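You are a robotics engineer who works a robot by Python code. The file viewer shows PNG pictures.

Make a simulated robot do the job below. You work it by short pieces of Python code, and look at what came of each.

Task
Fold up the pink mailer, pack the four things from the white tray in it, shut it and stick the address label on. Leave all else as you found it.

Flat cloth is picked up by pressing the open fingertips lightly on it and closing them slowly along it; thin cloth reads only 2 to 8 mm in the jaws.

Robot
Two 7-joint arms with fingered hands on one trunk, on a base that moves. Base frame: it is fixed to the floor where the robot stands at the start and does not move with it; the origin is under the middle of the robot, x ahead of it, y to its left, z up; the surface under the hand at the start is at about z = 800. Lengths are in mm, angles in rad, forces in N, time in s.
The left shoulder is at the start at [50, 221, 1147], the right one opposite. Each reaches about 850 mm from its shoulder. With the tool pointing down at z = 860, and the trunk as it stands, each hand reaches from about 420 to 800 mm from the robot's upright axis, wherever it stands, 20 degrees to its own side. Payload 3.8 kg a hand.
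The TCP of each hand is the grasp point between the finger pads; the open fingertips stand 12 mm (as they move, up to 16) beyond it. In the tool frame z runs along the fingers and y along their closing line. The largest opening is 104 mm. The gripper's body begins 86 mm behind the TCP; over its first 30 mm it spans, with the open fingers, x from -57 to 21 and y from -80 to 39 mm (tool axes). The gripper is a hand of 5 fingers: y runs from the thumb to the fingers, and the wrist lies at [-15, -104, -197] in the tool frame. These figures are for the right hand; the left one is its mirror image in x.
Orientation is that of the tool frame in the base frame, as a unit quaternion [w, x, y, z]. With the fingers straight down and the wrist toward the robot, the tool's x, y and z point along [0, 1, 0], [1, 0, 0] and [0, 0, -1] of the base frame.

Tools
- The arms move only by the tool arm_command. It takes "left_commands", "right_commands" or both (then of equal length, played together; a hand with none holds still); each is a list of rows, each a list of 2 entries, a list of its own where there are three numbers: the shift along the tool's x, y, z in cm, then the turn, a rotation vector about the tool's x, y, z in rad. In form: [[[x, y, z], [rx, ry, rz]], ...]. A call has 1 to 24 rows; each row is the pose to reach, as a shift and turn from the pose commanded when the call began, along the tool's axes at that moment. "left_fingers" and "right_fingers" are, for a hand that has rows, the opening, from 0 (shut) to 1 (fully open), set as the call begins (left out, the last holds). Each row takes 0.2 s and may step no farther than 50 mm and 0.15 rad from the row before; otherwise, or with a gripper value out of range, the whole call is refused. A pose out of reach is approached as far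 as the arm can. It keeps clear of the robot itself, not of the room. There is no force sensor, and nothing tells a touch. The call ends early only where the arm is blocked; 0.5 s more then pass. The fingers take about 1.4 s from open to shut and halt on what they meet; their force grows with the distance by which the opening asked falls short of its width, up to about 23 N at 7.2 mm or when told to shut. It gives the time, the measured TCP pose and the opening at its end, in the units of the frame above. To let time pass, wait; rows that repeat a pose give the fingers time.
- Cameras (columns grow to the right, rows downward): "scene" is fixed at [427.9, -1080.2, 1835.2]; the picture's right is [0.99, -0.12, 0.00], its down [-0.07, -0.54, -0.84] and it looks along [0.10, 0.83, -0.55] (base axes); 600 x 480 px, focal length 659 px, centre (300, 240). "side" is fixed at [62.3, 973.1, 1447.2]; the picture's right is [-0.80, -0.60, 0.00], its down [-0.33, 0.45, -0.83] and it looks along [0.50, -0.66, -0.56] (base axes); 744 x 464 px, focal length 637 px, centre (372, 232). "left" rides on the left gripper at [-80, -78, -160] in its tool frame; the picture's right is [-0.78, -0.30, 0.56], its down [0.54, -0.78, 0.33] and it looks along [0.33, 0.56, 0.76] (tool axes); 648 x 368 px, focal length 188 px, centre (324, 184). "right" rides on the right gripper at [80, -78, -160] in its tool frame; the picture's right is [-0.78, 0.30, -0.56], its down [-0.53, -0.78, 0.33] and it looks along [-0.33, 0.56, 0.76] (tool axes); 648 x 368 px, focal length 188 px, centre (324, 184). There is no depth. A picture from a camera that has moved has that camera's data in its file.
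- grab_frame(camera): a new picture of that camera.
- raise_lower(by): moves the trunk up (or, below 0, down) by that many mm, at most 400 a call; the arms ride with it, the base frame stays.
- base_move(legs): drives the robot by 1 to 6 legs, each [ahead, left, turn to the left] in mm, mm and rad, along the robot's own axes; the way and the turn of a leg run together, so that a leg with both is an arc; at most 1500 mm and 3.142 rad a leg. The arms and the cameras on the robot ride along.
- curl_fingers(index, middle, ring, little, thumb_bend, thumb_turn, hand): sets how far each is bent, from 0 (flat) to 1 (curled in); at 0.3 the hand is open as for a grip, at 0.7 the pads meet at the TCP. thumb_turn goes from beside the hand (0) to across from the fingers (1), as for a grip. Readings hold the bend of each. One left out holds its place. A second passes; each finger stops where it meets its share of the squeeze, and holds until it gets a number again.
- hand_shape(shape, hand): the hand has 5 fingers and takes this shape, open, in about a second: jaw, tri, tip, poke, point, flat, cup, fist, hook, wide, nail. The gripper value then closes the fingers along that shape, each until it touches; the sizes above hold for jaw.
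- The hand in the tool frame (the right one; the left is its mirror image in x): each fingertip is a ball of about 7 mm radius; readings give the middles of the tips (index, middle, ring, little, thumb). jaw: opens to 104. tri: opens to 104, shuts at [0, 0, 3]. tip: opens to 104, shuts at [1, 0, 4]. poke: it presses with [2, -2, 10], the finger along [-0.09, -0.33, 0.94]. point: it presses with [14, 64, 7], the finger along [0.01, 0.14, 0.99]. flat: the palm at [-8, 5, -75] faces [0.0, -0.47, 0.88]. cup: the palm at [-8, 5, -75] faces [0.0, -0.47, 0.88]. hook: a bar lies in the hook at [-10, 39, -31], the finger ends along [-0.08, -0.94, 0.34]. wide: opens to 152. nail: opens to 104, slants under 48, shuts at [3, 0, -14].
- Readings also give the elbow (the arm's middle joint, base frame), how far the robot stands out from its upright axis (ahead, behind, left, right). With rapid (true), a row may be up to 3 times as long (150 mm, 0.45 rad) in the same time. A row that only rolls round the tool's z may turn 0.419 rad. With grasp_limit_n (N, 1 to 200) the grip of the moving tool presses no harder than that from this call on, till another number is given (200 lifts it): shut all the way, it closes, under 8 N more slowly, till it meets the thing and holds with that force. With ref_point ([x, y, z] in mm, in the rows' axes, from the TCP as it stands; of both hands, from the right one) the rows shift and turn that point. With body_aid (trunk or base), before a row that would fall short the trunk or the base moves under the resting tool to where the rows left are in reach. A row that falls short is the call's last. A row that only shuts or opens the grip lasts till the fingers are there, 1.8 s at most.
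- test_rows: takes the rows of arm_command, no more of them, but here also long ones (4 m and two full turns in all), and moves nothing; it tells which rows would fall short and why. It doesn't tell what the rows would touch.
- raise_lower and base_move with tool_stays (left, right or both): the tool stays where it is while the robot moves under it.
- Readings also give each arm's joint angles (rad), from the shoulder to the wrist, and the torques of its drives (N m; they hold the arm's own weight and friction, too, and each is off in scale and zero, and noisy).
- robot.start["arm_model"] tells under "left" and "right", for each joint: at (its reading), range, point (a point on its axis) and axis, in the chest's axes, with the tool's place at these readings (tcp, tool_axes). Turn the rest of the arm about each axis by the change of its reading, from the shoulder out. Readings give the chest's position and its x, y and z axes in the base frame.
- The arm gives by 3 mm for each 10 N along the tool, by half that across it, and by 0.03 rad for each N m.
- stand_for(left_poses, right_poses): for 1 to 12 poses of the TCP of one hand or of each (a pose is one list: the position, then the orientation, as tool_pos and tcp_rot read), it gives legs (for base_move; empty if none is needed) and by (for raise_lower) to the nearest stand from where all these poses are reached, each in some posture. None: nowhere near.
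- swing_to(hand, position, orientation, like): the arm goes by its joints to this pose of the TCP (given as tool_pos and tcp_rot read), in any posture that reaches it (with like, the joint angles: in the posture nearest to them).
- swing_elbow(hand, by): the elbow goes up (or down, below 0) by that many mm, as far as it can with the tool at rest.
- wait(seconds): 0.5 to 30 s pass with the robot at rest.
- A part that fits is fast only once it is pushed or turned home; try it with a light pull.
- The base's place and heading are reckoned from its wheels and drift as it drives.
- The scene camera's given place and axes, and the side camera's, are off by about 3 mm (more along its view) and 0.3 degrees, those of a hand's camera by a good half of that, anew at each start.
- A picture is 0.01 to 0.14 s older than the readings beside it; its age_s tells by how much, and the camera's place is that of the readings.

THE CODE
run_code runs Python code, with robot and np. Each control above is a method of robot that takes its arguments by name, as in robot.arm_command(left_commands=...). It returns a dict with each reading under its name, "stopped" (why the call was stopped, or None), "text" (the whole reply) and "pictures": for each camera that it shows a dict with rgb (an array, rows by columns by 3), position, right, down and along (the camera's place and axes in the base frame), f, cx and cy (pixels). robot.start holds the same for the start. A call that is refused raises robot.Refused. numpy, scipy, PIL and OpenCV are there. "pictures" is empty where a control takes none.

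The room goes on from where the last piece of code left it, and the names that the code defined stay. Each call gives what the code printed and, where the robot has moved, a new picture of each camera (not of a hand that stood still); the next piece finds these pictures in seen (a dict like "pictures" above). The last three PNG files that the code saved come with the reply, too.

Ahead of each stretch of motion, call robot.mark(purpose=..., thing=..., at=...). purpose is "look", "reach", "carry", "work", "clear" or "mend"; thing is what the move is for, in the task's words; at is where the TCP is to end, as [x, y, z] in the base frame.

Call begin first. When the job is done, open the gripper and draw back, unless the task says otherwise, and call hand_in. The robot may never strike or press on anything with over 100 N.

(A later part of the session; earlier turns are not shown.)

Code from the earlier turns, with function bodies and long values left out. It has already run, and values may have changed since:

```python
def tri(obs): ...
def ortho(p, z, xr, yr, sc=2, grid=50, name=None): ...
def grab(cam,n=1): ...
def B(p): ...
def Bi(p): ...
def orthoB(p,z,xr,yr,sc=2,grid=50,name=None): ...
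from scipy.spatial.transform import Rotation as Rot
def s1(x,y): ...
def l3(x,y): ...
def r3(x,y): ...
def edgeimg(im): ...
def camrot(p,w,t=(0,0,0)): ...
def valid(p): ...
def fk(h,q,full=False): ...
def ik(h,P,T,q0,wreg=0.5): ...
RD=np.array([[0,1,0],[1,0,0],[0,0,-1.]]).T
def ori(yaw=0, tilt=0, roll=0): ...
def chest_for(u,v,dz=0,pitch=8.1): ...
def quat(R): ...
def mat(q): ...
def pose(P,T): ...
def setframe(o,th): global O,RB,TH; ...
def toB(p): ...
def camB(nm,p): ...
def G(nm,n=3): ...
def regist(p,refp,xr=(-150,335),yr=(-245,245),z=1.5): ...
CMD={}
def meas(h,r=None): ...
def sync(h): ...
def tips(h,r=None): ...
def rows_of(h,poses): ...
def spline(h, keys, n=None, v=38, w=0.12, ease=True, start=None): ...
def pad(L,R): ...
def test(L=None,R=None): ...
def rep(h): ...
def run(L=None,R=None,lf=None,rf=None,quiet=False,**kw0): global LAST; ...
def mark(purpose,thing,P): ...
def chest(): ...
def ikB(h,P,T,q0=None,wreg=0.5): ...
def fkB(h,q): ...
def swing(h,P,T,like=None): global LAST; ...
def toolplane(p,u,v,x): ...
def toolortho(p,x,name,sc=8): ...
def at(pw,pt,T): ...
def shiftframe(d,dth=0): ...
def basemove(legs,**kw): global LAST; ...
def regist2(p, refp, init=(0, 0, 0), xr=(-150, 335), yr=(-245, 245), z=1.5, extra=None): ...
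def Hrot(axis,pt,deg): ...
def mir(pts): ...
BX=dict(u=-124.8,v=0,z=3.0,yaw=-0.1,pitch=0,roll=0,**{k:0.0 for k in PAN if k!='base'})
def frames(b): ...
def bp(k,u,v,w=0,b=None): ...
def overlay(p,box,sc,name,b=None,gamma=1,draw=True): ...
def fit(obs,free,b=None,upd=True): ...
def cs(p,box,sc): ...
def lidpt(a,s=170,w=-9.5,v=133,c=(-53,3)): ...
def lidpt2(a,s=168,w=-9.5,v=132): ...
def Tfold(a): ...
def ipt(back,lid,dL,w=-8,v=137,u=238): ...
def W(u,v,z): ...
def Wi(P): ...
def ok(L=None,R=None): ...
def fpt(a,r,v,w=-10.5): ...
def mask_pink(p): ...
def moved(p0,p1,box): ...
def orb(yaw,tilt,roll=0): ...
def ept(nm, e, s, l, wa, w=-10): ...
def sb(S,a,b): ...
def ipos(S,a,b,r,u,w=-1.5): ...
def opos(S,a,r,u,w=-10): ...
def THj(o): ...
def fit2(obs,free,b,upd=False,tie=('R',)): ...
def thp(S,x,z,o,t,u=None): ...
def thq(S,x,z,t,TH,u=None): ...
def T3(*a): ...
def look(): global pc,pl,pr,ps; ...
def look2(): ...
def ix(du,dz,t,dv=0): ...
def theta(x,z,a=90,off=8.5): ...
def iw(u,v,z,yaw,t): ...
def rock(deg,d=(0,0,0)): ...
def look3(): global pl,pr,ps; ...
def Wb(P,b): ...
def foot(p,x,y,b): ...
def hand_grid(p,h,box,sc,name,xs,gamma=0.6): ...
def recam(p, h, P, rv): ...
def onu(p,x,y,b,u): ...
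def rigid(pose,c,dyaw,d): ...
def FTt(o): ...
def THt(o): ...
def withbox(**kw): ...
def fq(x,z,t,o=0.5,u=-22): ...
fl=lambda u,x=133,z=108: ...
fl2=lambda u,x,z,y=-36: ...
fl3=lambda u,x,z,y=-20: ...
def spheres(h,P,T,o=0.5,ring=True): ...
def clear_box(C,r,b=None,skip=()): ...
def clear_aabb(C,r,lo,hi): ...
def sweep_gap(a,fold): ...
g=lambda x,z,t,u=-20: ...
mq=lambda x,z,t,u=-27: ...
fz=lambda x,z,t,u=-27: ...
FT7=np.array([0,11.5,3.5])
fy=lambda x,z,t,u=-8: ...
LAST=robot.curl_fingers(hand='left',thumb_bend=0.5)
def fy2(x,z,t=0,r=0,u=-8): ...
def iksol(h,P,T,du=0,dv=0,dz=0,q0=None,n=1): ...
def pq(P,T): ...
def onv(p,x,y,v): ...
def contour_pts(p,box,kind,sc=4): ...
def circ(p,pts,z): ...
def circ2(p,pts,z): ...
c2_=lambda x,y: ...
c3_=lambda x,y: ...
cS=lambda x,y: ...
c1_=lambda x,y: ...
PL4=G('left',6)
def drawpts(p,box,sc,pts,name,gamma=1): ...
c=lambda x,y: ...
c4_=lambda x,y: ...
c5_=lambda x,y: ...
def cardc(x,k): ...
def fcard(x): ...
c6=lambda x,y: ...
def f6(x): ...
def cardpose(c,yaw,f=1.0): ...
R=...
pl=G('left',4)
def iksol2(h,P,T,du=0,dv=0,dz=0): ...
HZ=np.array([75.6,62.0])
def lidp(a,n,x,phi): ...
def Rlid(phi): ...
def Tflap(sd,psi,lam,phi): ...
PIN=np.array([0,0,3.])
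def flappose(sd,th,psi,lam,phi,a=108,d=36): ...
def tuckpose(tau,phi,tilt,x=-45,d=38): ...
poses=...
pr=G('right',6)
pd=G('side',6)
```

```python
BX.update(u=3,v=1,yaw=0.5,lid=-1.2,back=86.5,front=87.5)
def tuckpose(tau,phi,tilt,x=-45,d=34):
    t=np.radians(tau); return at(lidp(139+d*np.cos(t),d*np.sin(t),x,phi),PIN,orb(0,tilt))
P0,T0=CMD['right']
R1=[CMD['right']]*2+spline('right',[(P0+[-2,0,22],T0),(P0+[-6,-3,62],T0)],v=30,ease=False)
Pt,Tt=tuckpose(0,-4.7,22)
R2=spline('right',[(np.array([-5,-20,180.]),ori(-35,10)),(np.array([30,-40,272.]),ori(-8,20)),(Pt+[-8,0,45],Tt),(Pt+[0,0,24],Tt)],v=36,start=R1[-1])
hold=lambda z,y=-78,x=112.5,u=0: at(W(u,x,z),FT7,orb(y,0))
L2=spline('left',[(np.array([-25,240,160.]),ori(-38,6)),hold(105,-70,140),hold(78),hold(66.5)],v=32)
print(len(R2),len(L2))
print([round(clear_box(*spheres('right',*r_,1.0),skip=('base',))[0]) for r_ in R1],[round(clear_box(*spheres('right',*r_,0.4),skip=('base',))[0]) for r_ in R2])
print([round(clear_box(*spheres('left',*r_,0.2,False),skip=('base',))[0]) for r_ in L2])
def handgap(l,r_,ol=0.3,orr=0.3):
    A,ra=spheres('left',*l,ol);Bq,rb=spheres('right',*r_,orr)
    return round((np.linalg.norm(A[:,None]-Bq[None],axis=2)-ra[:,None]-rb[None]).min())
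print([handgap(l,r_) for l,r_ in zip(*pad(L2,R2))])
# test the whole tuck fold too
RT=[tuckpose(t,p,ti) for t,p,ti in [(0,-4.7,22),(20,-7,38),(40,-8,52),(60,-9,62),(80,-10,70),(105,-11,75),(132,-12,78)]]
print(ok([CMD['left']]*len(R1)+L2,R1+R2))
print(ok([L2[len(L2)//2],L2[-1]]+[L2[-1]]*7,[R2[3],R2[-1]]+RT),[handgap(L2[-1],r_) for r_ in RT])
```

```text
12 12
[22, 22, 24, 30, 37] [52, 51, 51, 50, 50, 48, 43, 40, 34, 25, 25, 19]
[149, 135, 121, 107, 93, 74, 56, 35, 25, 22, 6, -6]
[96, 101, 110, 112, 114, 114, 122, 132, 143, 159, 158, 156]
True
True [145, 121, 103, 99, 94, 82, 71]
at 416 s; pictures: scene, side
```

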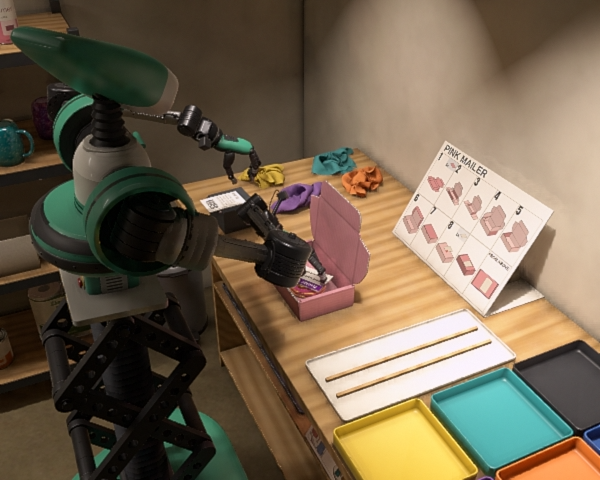

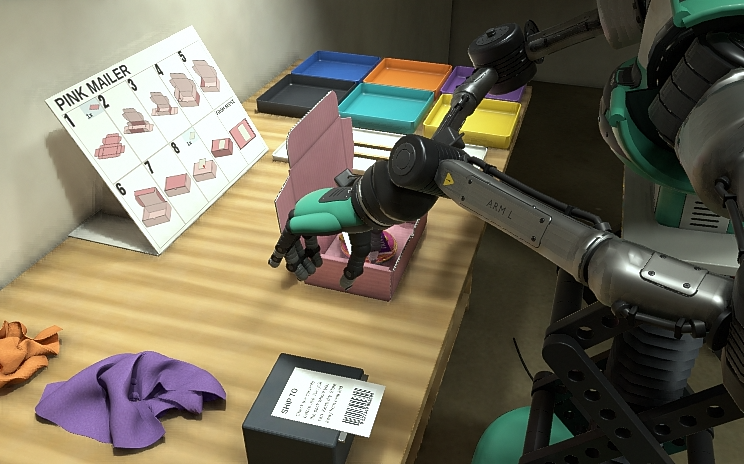

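```python
mark('clear','thank-you card',R1[-1][0])
run(None,R1,rf=1.0,grasp_limit_n=200,quiet=True)
L2=spline('left',[(np.array([-25,240,160.]),ori(-38,6)),hold(105,-70,140,-8),hold(78,u=-8),hold(66.5,u=-8)],v=32)
mark('reach','tuck flap of the mailer',Pt)
run(L2,R2,rf=0.4)
print([np.round(Wi(t),1) for t in tips('left')])
pr=G('right',4);pl=G('left',4);pd=G('side',4)
overlay(pr,(0,0,648,368),2,'a.png',gamma=0.8);overlay(pl,(0,0,648,368),2,'b.png',gamma=0.8);overlay(pd,(250,30,520,310),3.7,'c.png')
```

```text
EXTRA ["right joints allow a turn about the tool's z of: [0.524, -2.443]"]
EXTRA ["left joints allow a turn about the tool's z of: [2.618, -0.175]", "right joints allow a turn about the tool's z of: [1.745, -1.047]"]
left P [ -6.4 123.5  72.7] err [ 2.1 -1.1  2.7] rot [-0.01  -0.004 -0.   ] w 31.4 elbow [-226.  440.  411.]
   q [1.658, 0.942, -2.033, 1.81, 1.981, -0.593, -0.817] tau [10.86, -0.05, 3.42, -0.06, -0.55, 0.1, 0.03]
   tips tool [[-4.7, 12.9, 2.7], [12.0, 12.1, 3.0], [28.7, 12.7, 1.0], [43.1, 42.0, -12.1], [4.9, -32.8, 2.5]]
   index [ -8.2 109.9  70.1] thumb [ -8.7 156.6  69.9]
right P [ 92.1 -43.5 264. ] err [ 0.1 -0.3  2.8] rot [-0.003 -0.001 -0.003] w 42.1 elbow [-170. -364.  481.]
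   q [1.916, 0.614, -1.888, 2.042, 0.634, -1.283, 1.677] tau [15.98, 0.81, 10.36, -1.25, -0.86, 0.09, 0.21]
   tips tool [[7.8, 27.3, 3.8], [-8.1, 28.7, 3.8], [-24.8, -7.4, -54.9], [-35.8, -8.4, -61.9], [-0.5, -28.8, 2.6]]
   index [118.8 -35.5 270.7] thumb [ 66.4 -44.2 250.8]
[array([-10.2, 109. ,  70.1]), array([  6. , 113.2,  69.8]), array([ 22.4, 116.1,  71.9]), array([42.5, 90.6, 85.3]), array([-10.3, 155.7,  69.9])]
at 426 s; pictures: scene, right, left, side, a.png, b.png, c.png
```

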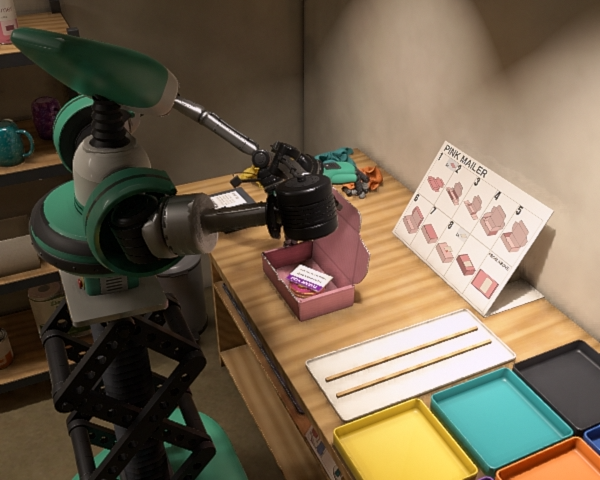

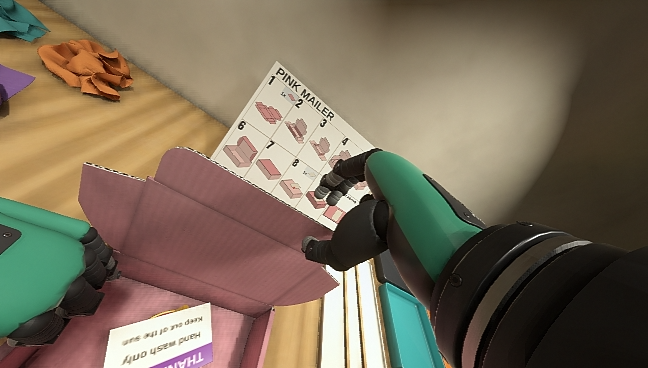

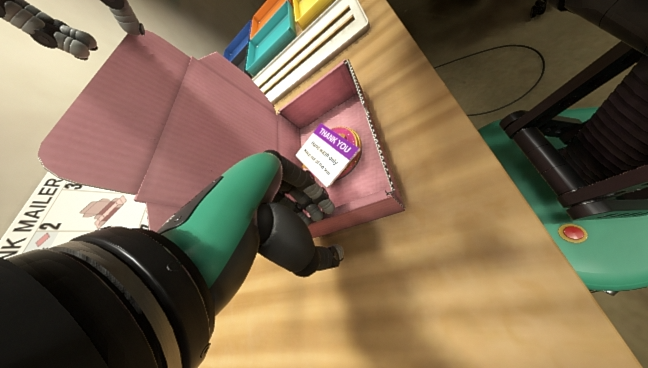

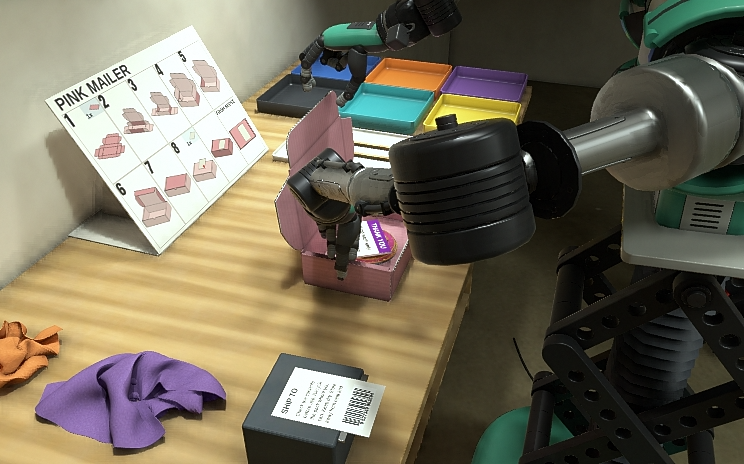

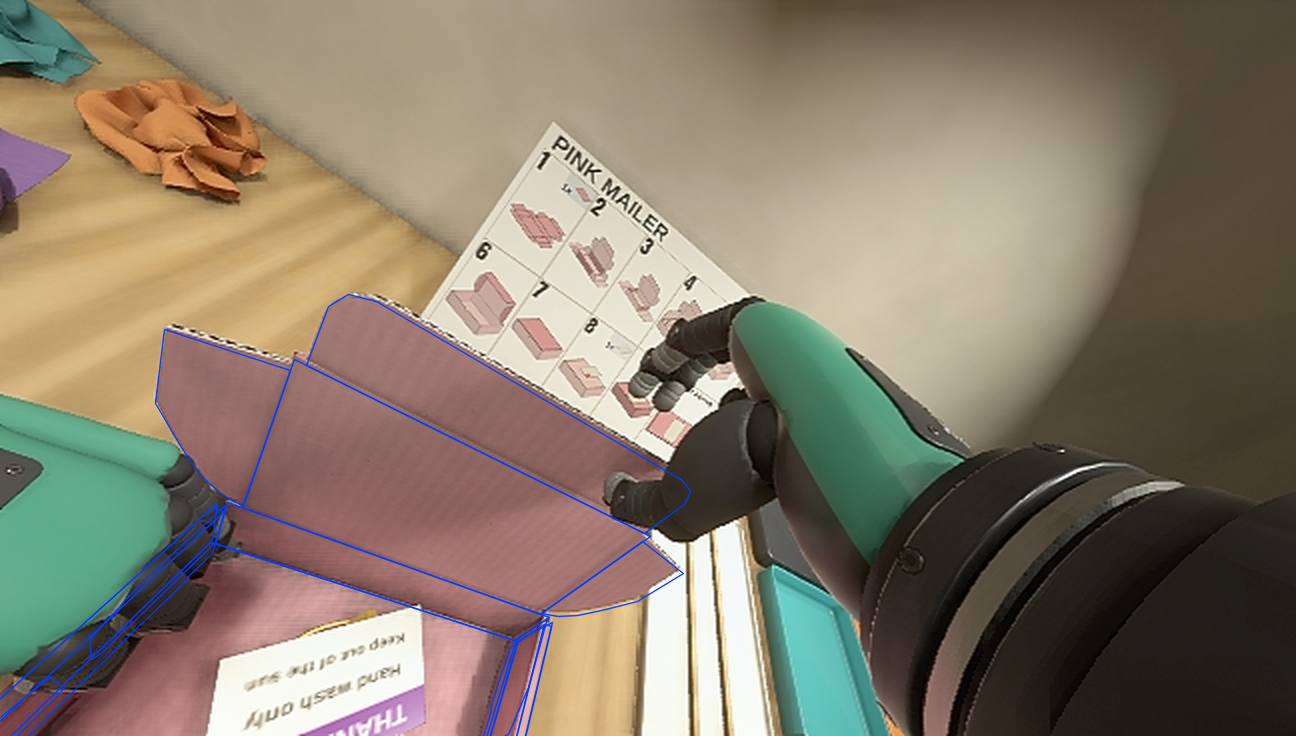

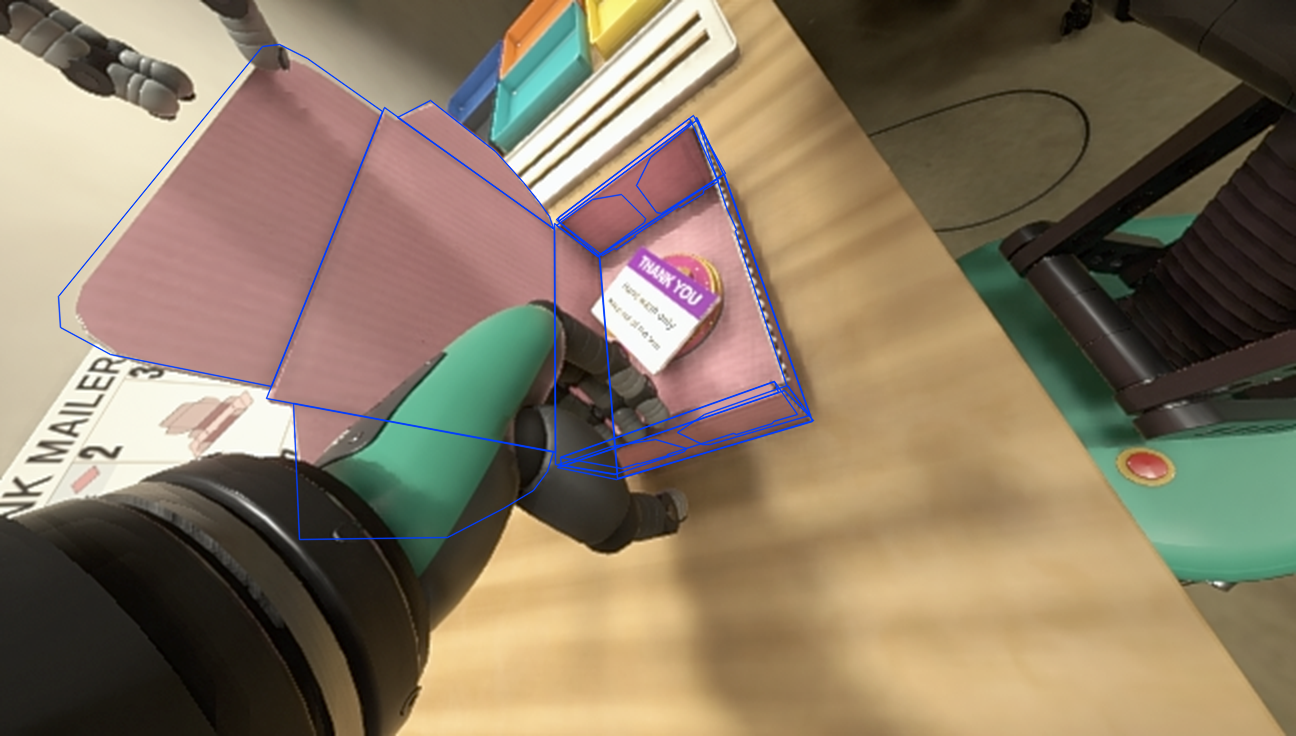

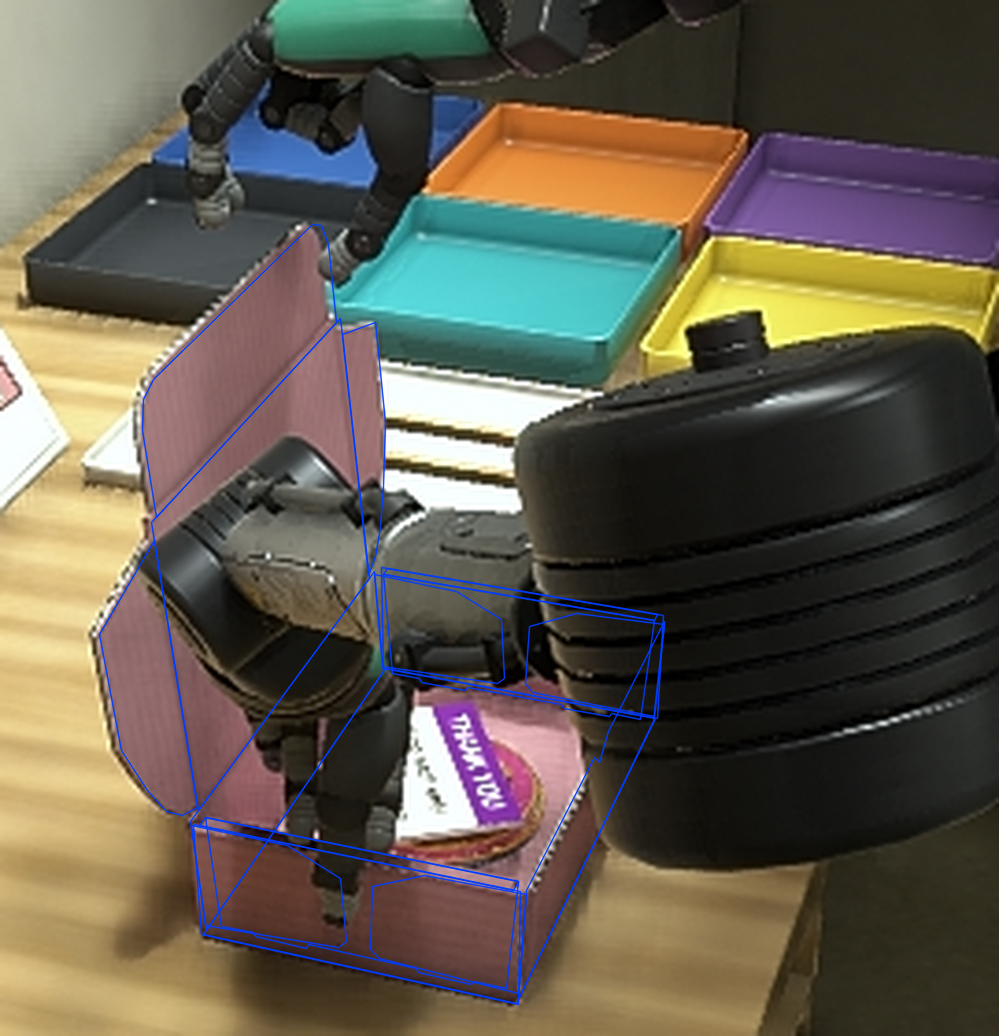

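```python
dz_=np.array([0,0,-2.5])
tp_=lambda t,p,ti:(tuckpose(t,p,ti)[0]+dz_,tuckpose(t,p,ti)[1])
run(None,spline('right',[tp_(0,-5.2,22)],n=3),rf=0.28,quiet=True)
mark('work','tuck flap of the mailer',tp_(132,-12,78)[0])
run(None,spline('right',[tp_(10,-6,25)],n=3,ease=False),rf=0.0)
R=spline('right',[tp_(22,-7,40),tp_(42,-8,54),tp_(62,-9,63),tp_(80,-10,70)],v=12,w=0.1)
run(None,R)
BX.update(lid=-6.5,tuck=80)
pr=G('right',4);pl=G('left',4);pd=G('side',4)
overlay(pr,(0,60,480,368),2.6,'a.png',gamma=0.8);overlay(pl,(0,0,480,260),2.6,'b.png',gamma=0.8);overlay(pd,(250,30,520,310),3.7,'c.png')
```

```text
EXTRA ["right joints allow a turn about the tool's z of: [1.745, -1.047]"]
EXTRA ["right joints allow a turn about the tool's z of: [1.571, -1.047]"]
right P [ 90.5 -42.1 238.7] err [0.7 1.1 4.3] rot [ 0.001  0.002 -0.004] w 0.0 elbow [-168. -368.  466.]
   q [1.848, 0.609, -1.923, 2.061, 0.485, -1.302, 1.758] tau [14.84, 0.21, 8.22, -0.4, -0.25, -0.14, -0.01]
   tips tool [[9.2, 8.4, 5.6], [-8.4, 5.6, 4.3], [-25.0, -7.1, -55.5], [-36.9, -7.9, -62.0], [0.2, -12.4, 3.8]]
   index [100.5 -32.9 237.2] thumb [ 80.9 -42.  230. ]
EXTRA ["right joints allow a turn about the tool's z of: [2.269, -5.585]"]
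right P [ 68.1 -42.6 216.1] err [-0.2  0.9  7.1] rot [ 0.003 -0.009  0.003] w 0.0 elbow [-159. -341.  356.]
   q [1.45, 0.499, -2.145, 1.972, -0.7, -1.775, 2.058] tau [9.84, 0.65, 3.96, 1.49, 0.67, 0.44, 0.09]
   tips tool [[9.3, 5.7, 4.9], [-9.4, 7.6, 3.6], [-24.0, -4.9, -65.7], [-36.9, -5.0, -69.5], [-0.9, -4.7, 2.3]]
   index [ 74.5 -33.2 219.9] thumb [ 68.7 -43.5 210.9]
at 431 s; pictures: scene, right, side, a.png, b.png, c.png
```

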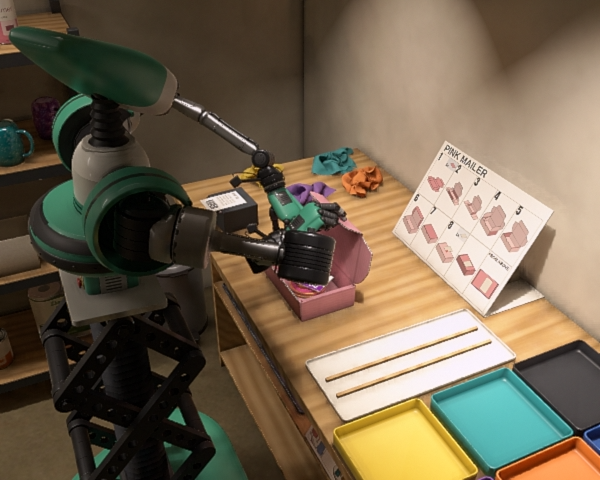

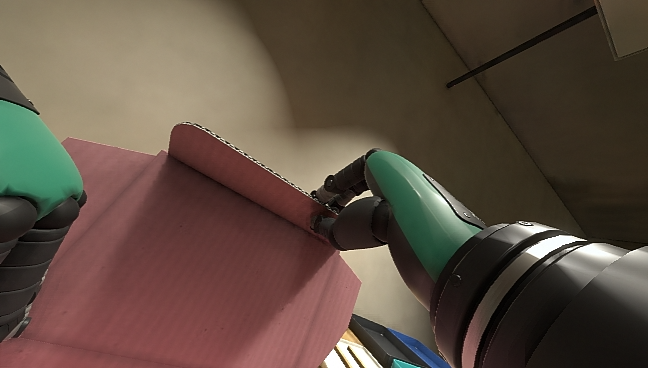

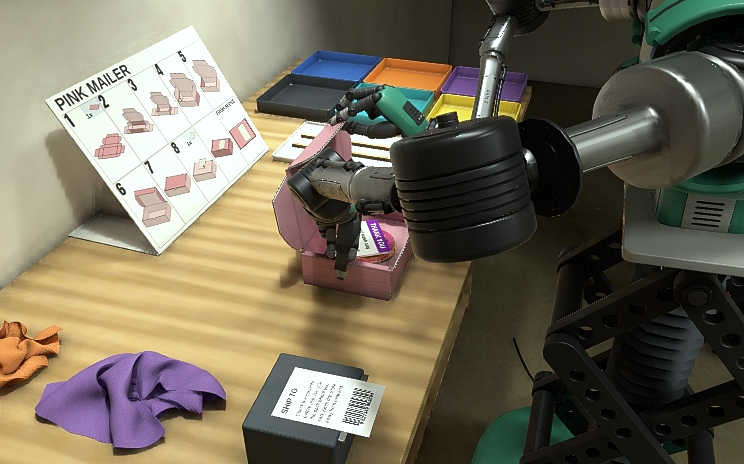

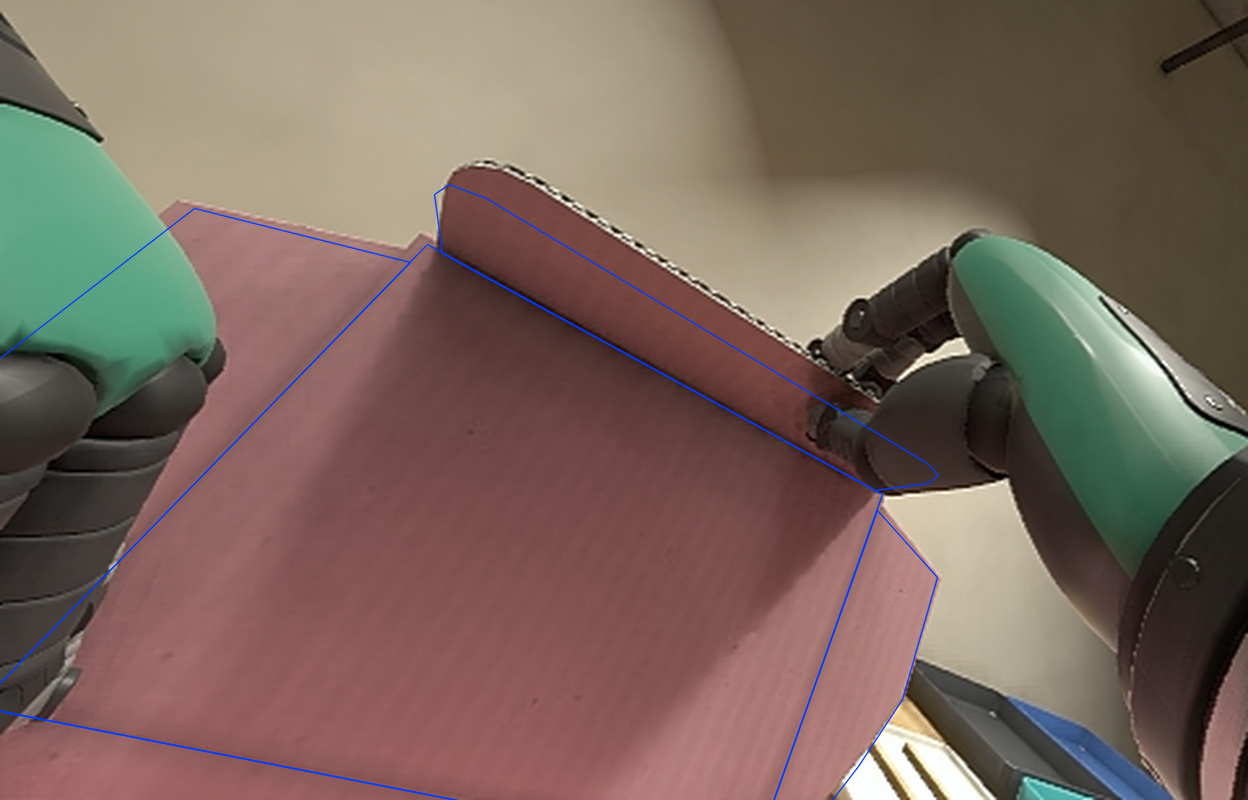

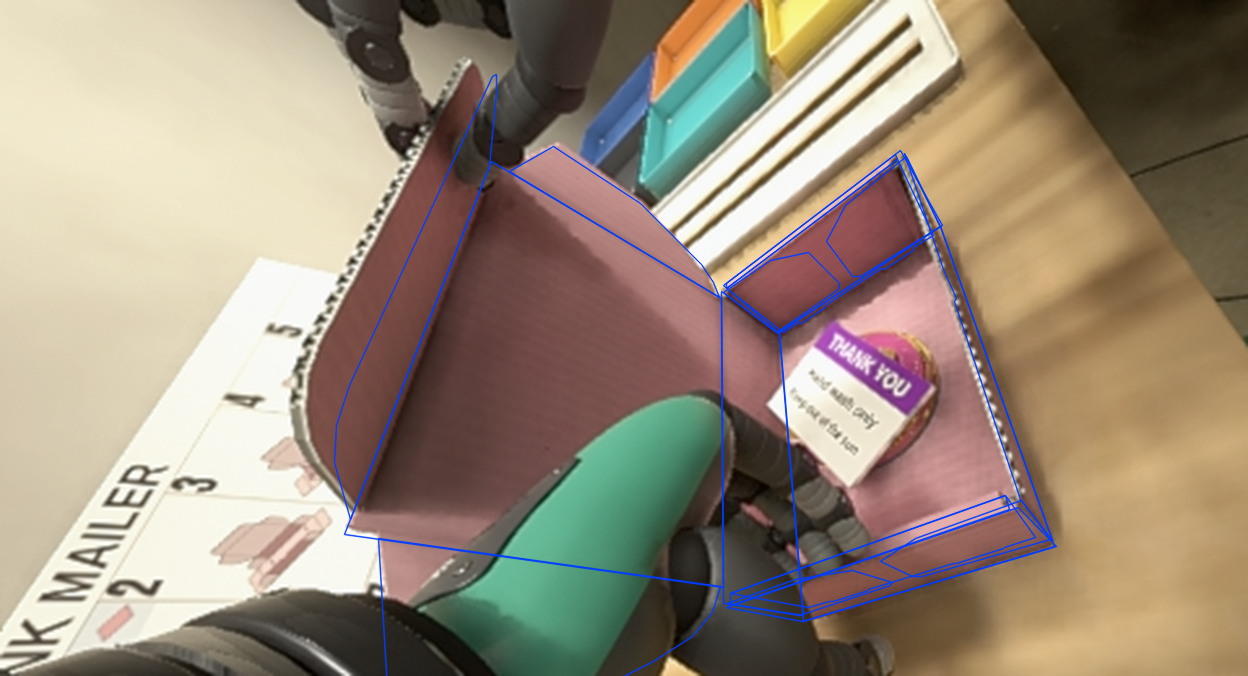

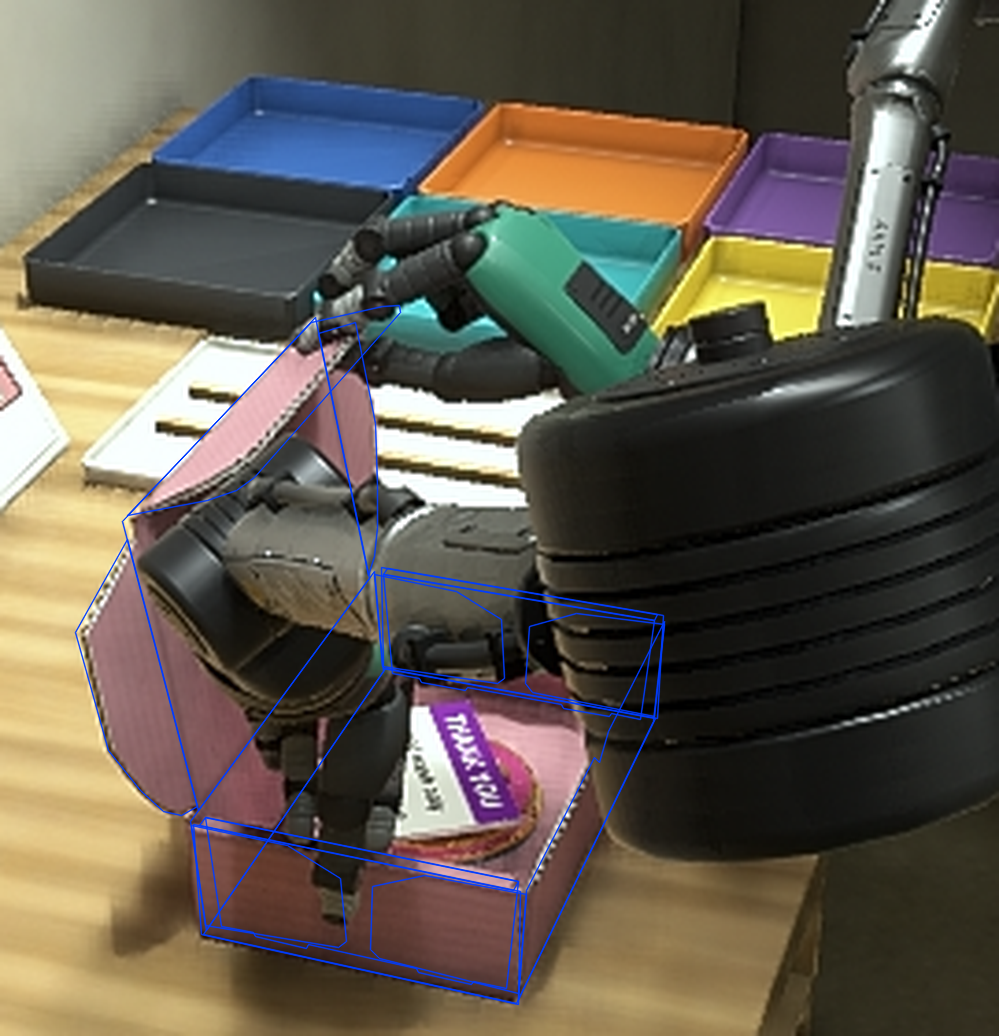

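```python
P0,T0=CMD['right']
R=spline('right',[(P0+[-3,0,-20],orb(0,71)),(P0+[-2,0,-40],orb(0,72))],v=7)
if ok(None,R): run(None,R,rf=0.17)
print([np.round(t,1) for t in tips('right')])
BX.update(lid=-7.5,tuck=115)
pr=G('right',4);pl=G('left',4);pd=G('side',4)
overlay(pr,(0,60,480,368),2.6,'a.png',gamma=0.8);overlay(pl,(0,0,480,260),2.6,'b.png',gamma=0.8);overlay(pd,(250,30,520,310),3.7,'c.png')
```

```text
EXTRA ["right joints allow a turn about the tool's z of: [2.269, -5.236]"]
right P [ 65.7 -44.1 175.9] err [-0.6 -0.7  6.9] rot [ 0.003 -0.015 -0.001] w 19.6 elbow [-177. -339.  304.]
   q [1.225, 0.513, -2.032, 1.84, -0.904, -1.721, 2.04] tau [10.76, 1.32, 4.91, 2.38, 0.48, 0.31, 0.06]
   tips tool [[8.1, 13.7, 3.6], [-8.3, 14.7, 3.2], [-25.3, -6.6, -54.1], [-35.9, -8.7, -62.4], [-0.2, -16.1, 3.2]]
   index [ 73.2 -36.  187.9] thumb [ 64.  -44.3 159.6]
[array([ 73.2, -36. , 187.9]), array([ 73.2, -52.4, 189. ]), array([ 12.3, -69.8, 185.5]), array([  3.8, -80.5, 185.9]), array([ 64. , -44.3, 159.6])]
at 434 s; pictures: scene, right, side, a.png, b.png, c.png
```

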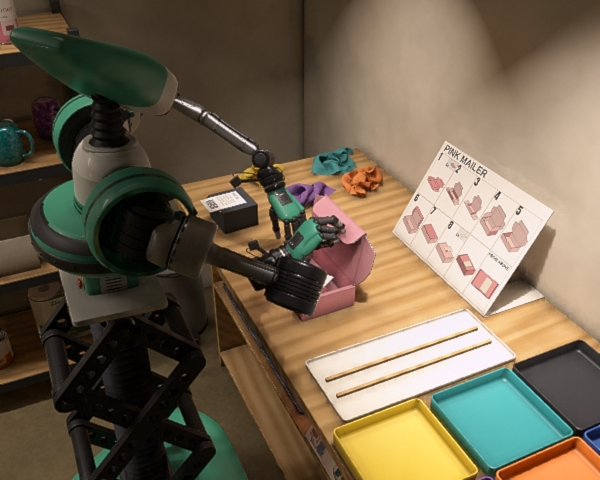

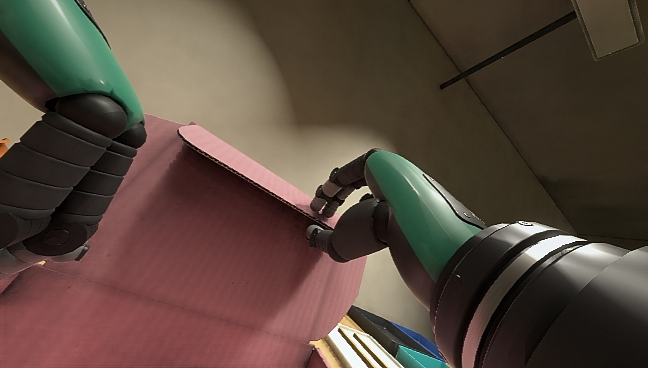

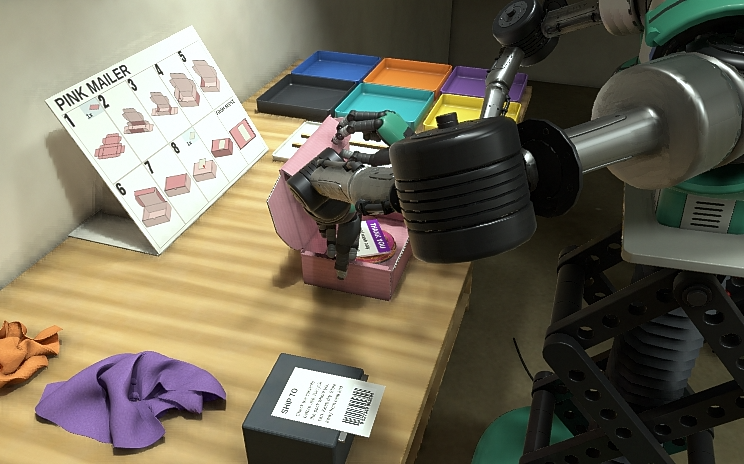

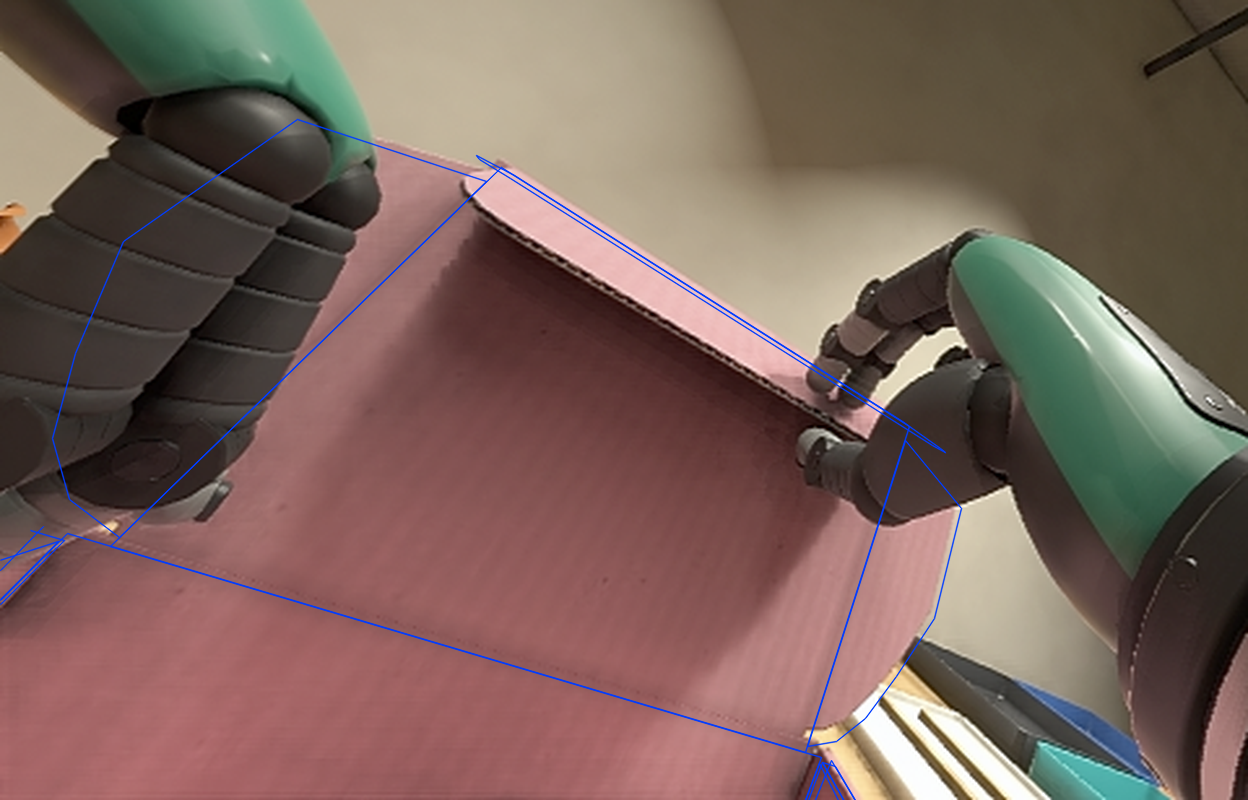

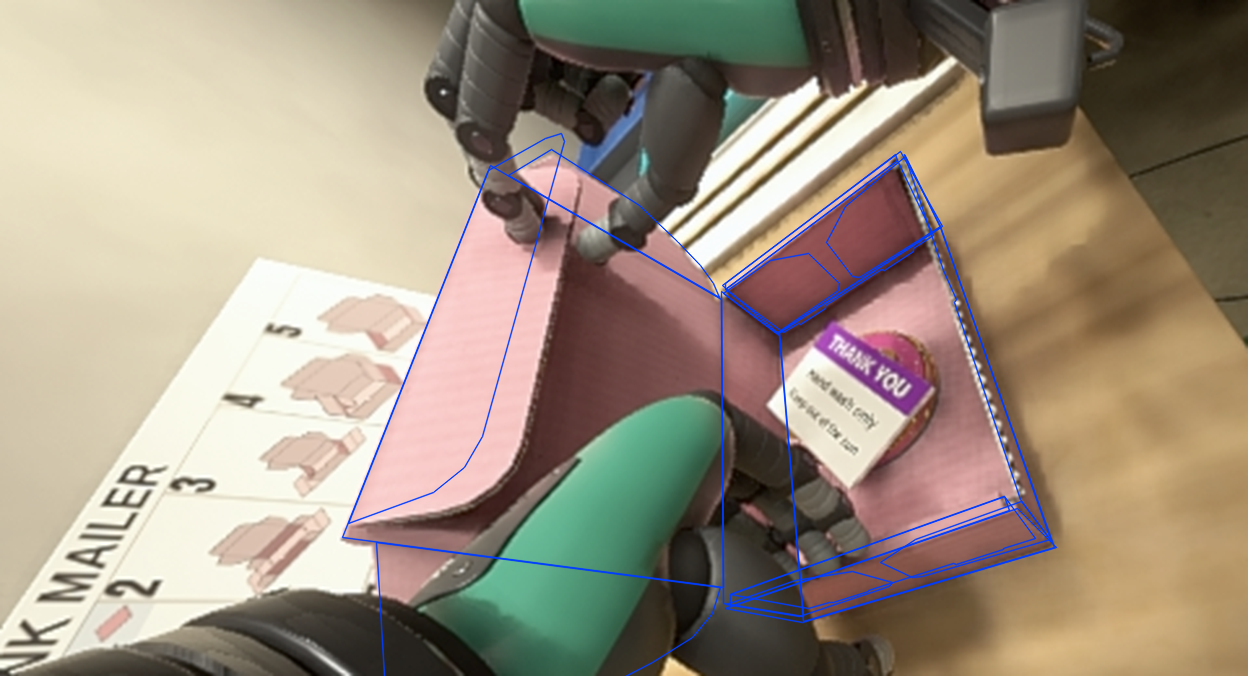

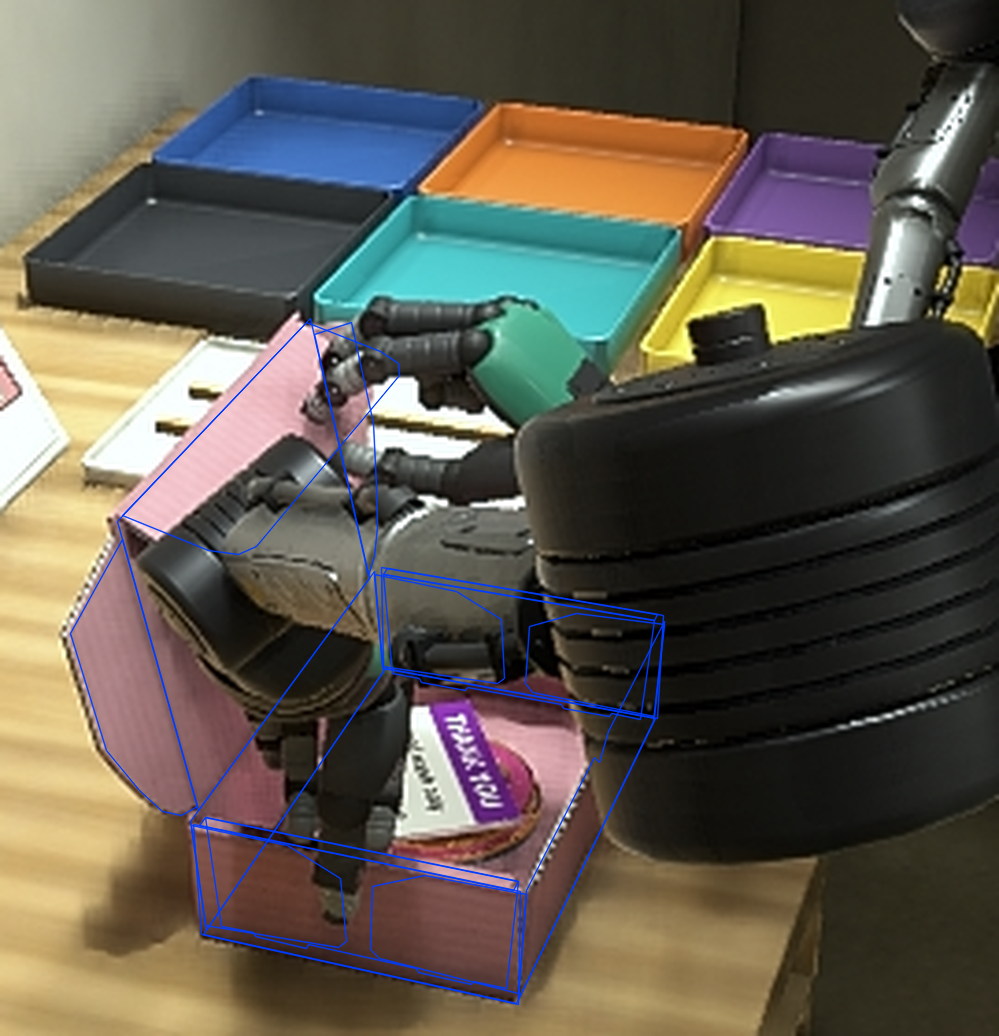

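```python
cl=cs(pl,(0,0),2.6)
bb=fit2([cl(345,535,'lid',270,105),cl(483,495,'tuck',319,95),cl(520,450,'tuck',323,85),cl(580,185,'tuck',323,-85)],['lid','tuck'],BX,tie=())
P0,T0=CMD['right']
mark('clear','tuck flap of the mailer',P0+[-65,-25,45])
R=spline('right',[(P0+[-2,0,22],T0),(P0+[-8,0,40],orb(0,70)),(P0+[-45,-8,48],orb(0,68)),(P0+[-70,-35,48],orb(0,62))],v=16)
if ok(None,R): run(None,R,rf=0.4)
BX.update(lid=-4,tuck=70)
pr=G('right',4);pl=G('left',4);pd=G('side',4)
overlay(pr,(0,60,480,368),2.6,'a.png',gamma=0.8);overlay(pl,(0,0,480,260),2.6,'b.png',gamma=0.8);overlay(pd,(250,30,520,310),3.7,'c.png')
```

```text
{'lid': -9.3, 'tuck': 131.0} res [-1.4, 2.6, 4.5, -1.8, -2.9, 4.7, -0.1, -3.9]
EXTRA ["right joints allow a turn about the tool's z of: [2.269, -5.411]"]
right P [ -4.  -78.9 219.3] err [-0.4 -0.5  2.3] rot [-0.004 -0.003  0.007] w 41.6 elbow [-210. -407.  322.]
   q [1.246, 0.78, -1.974, 2.311, -0.817, -1.714, 1.82] tau [12.2, 1.01, 7.75, 3.54, -0.85, -0.13, 0.22]
   tips tool [[8.8, 28.0, 3.9], [-7.2, 27.7, 3.9], [-25.0, -6.7, -55.0], [-35.9, -8.7, -62.4], [-1.7, -29.1, 3.1]]
   index [ 12.4 -69.7 242.2] thumb [-14.8 -80.9 192.1]
at 436 s; pictures: scene, right, side, a.png, b.png, c.png
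```

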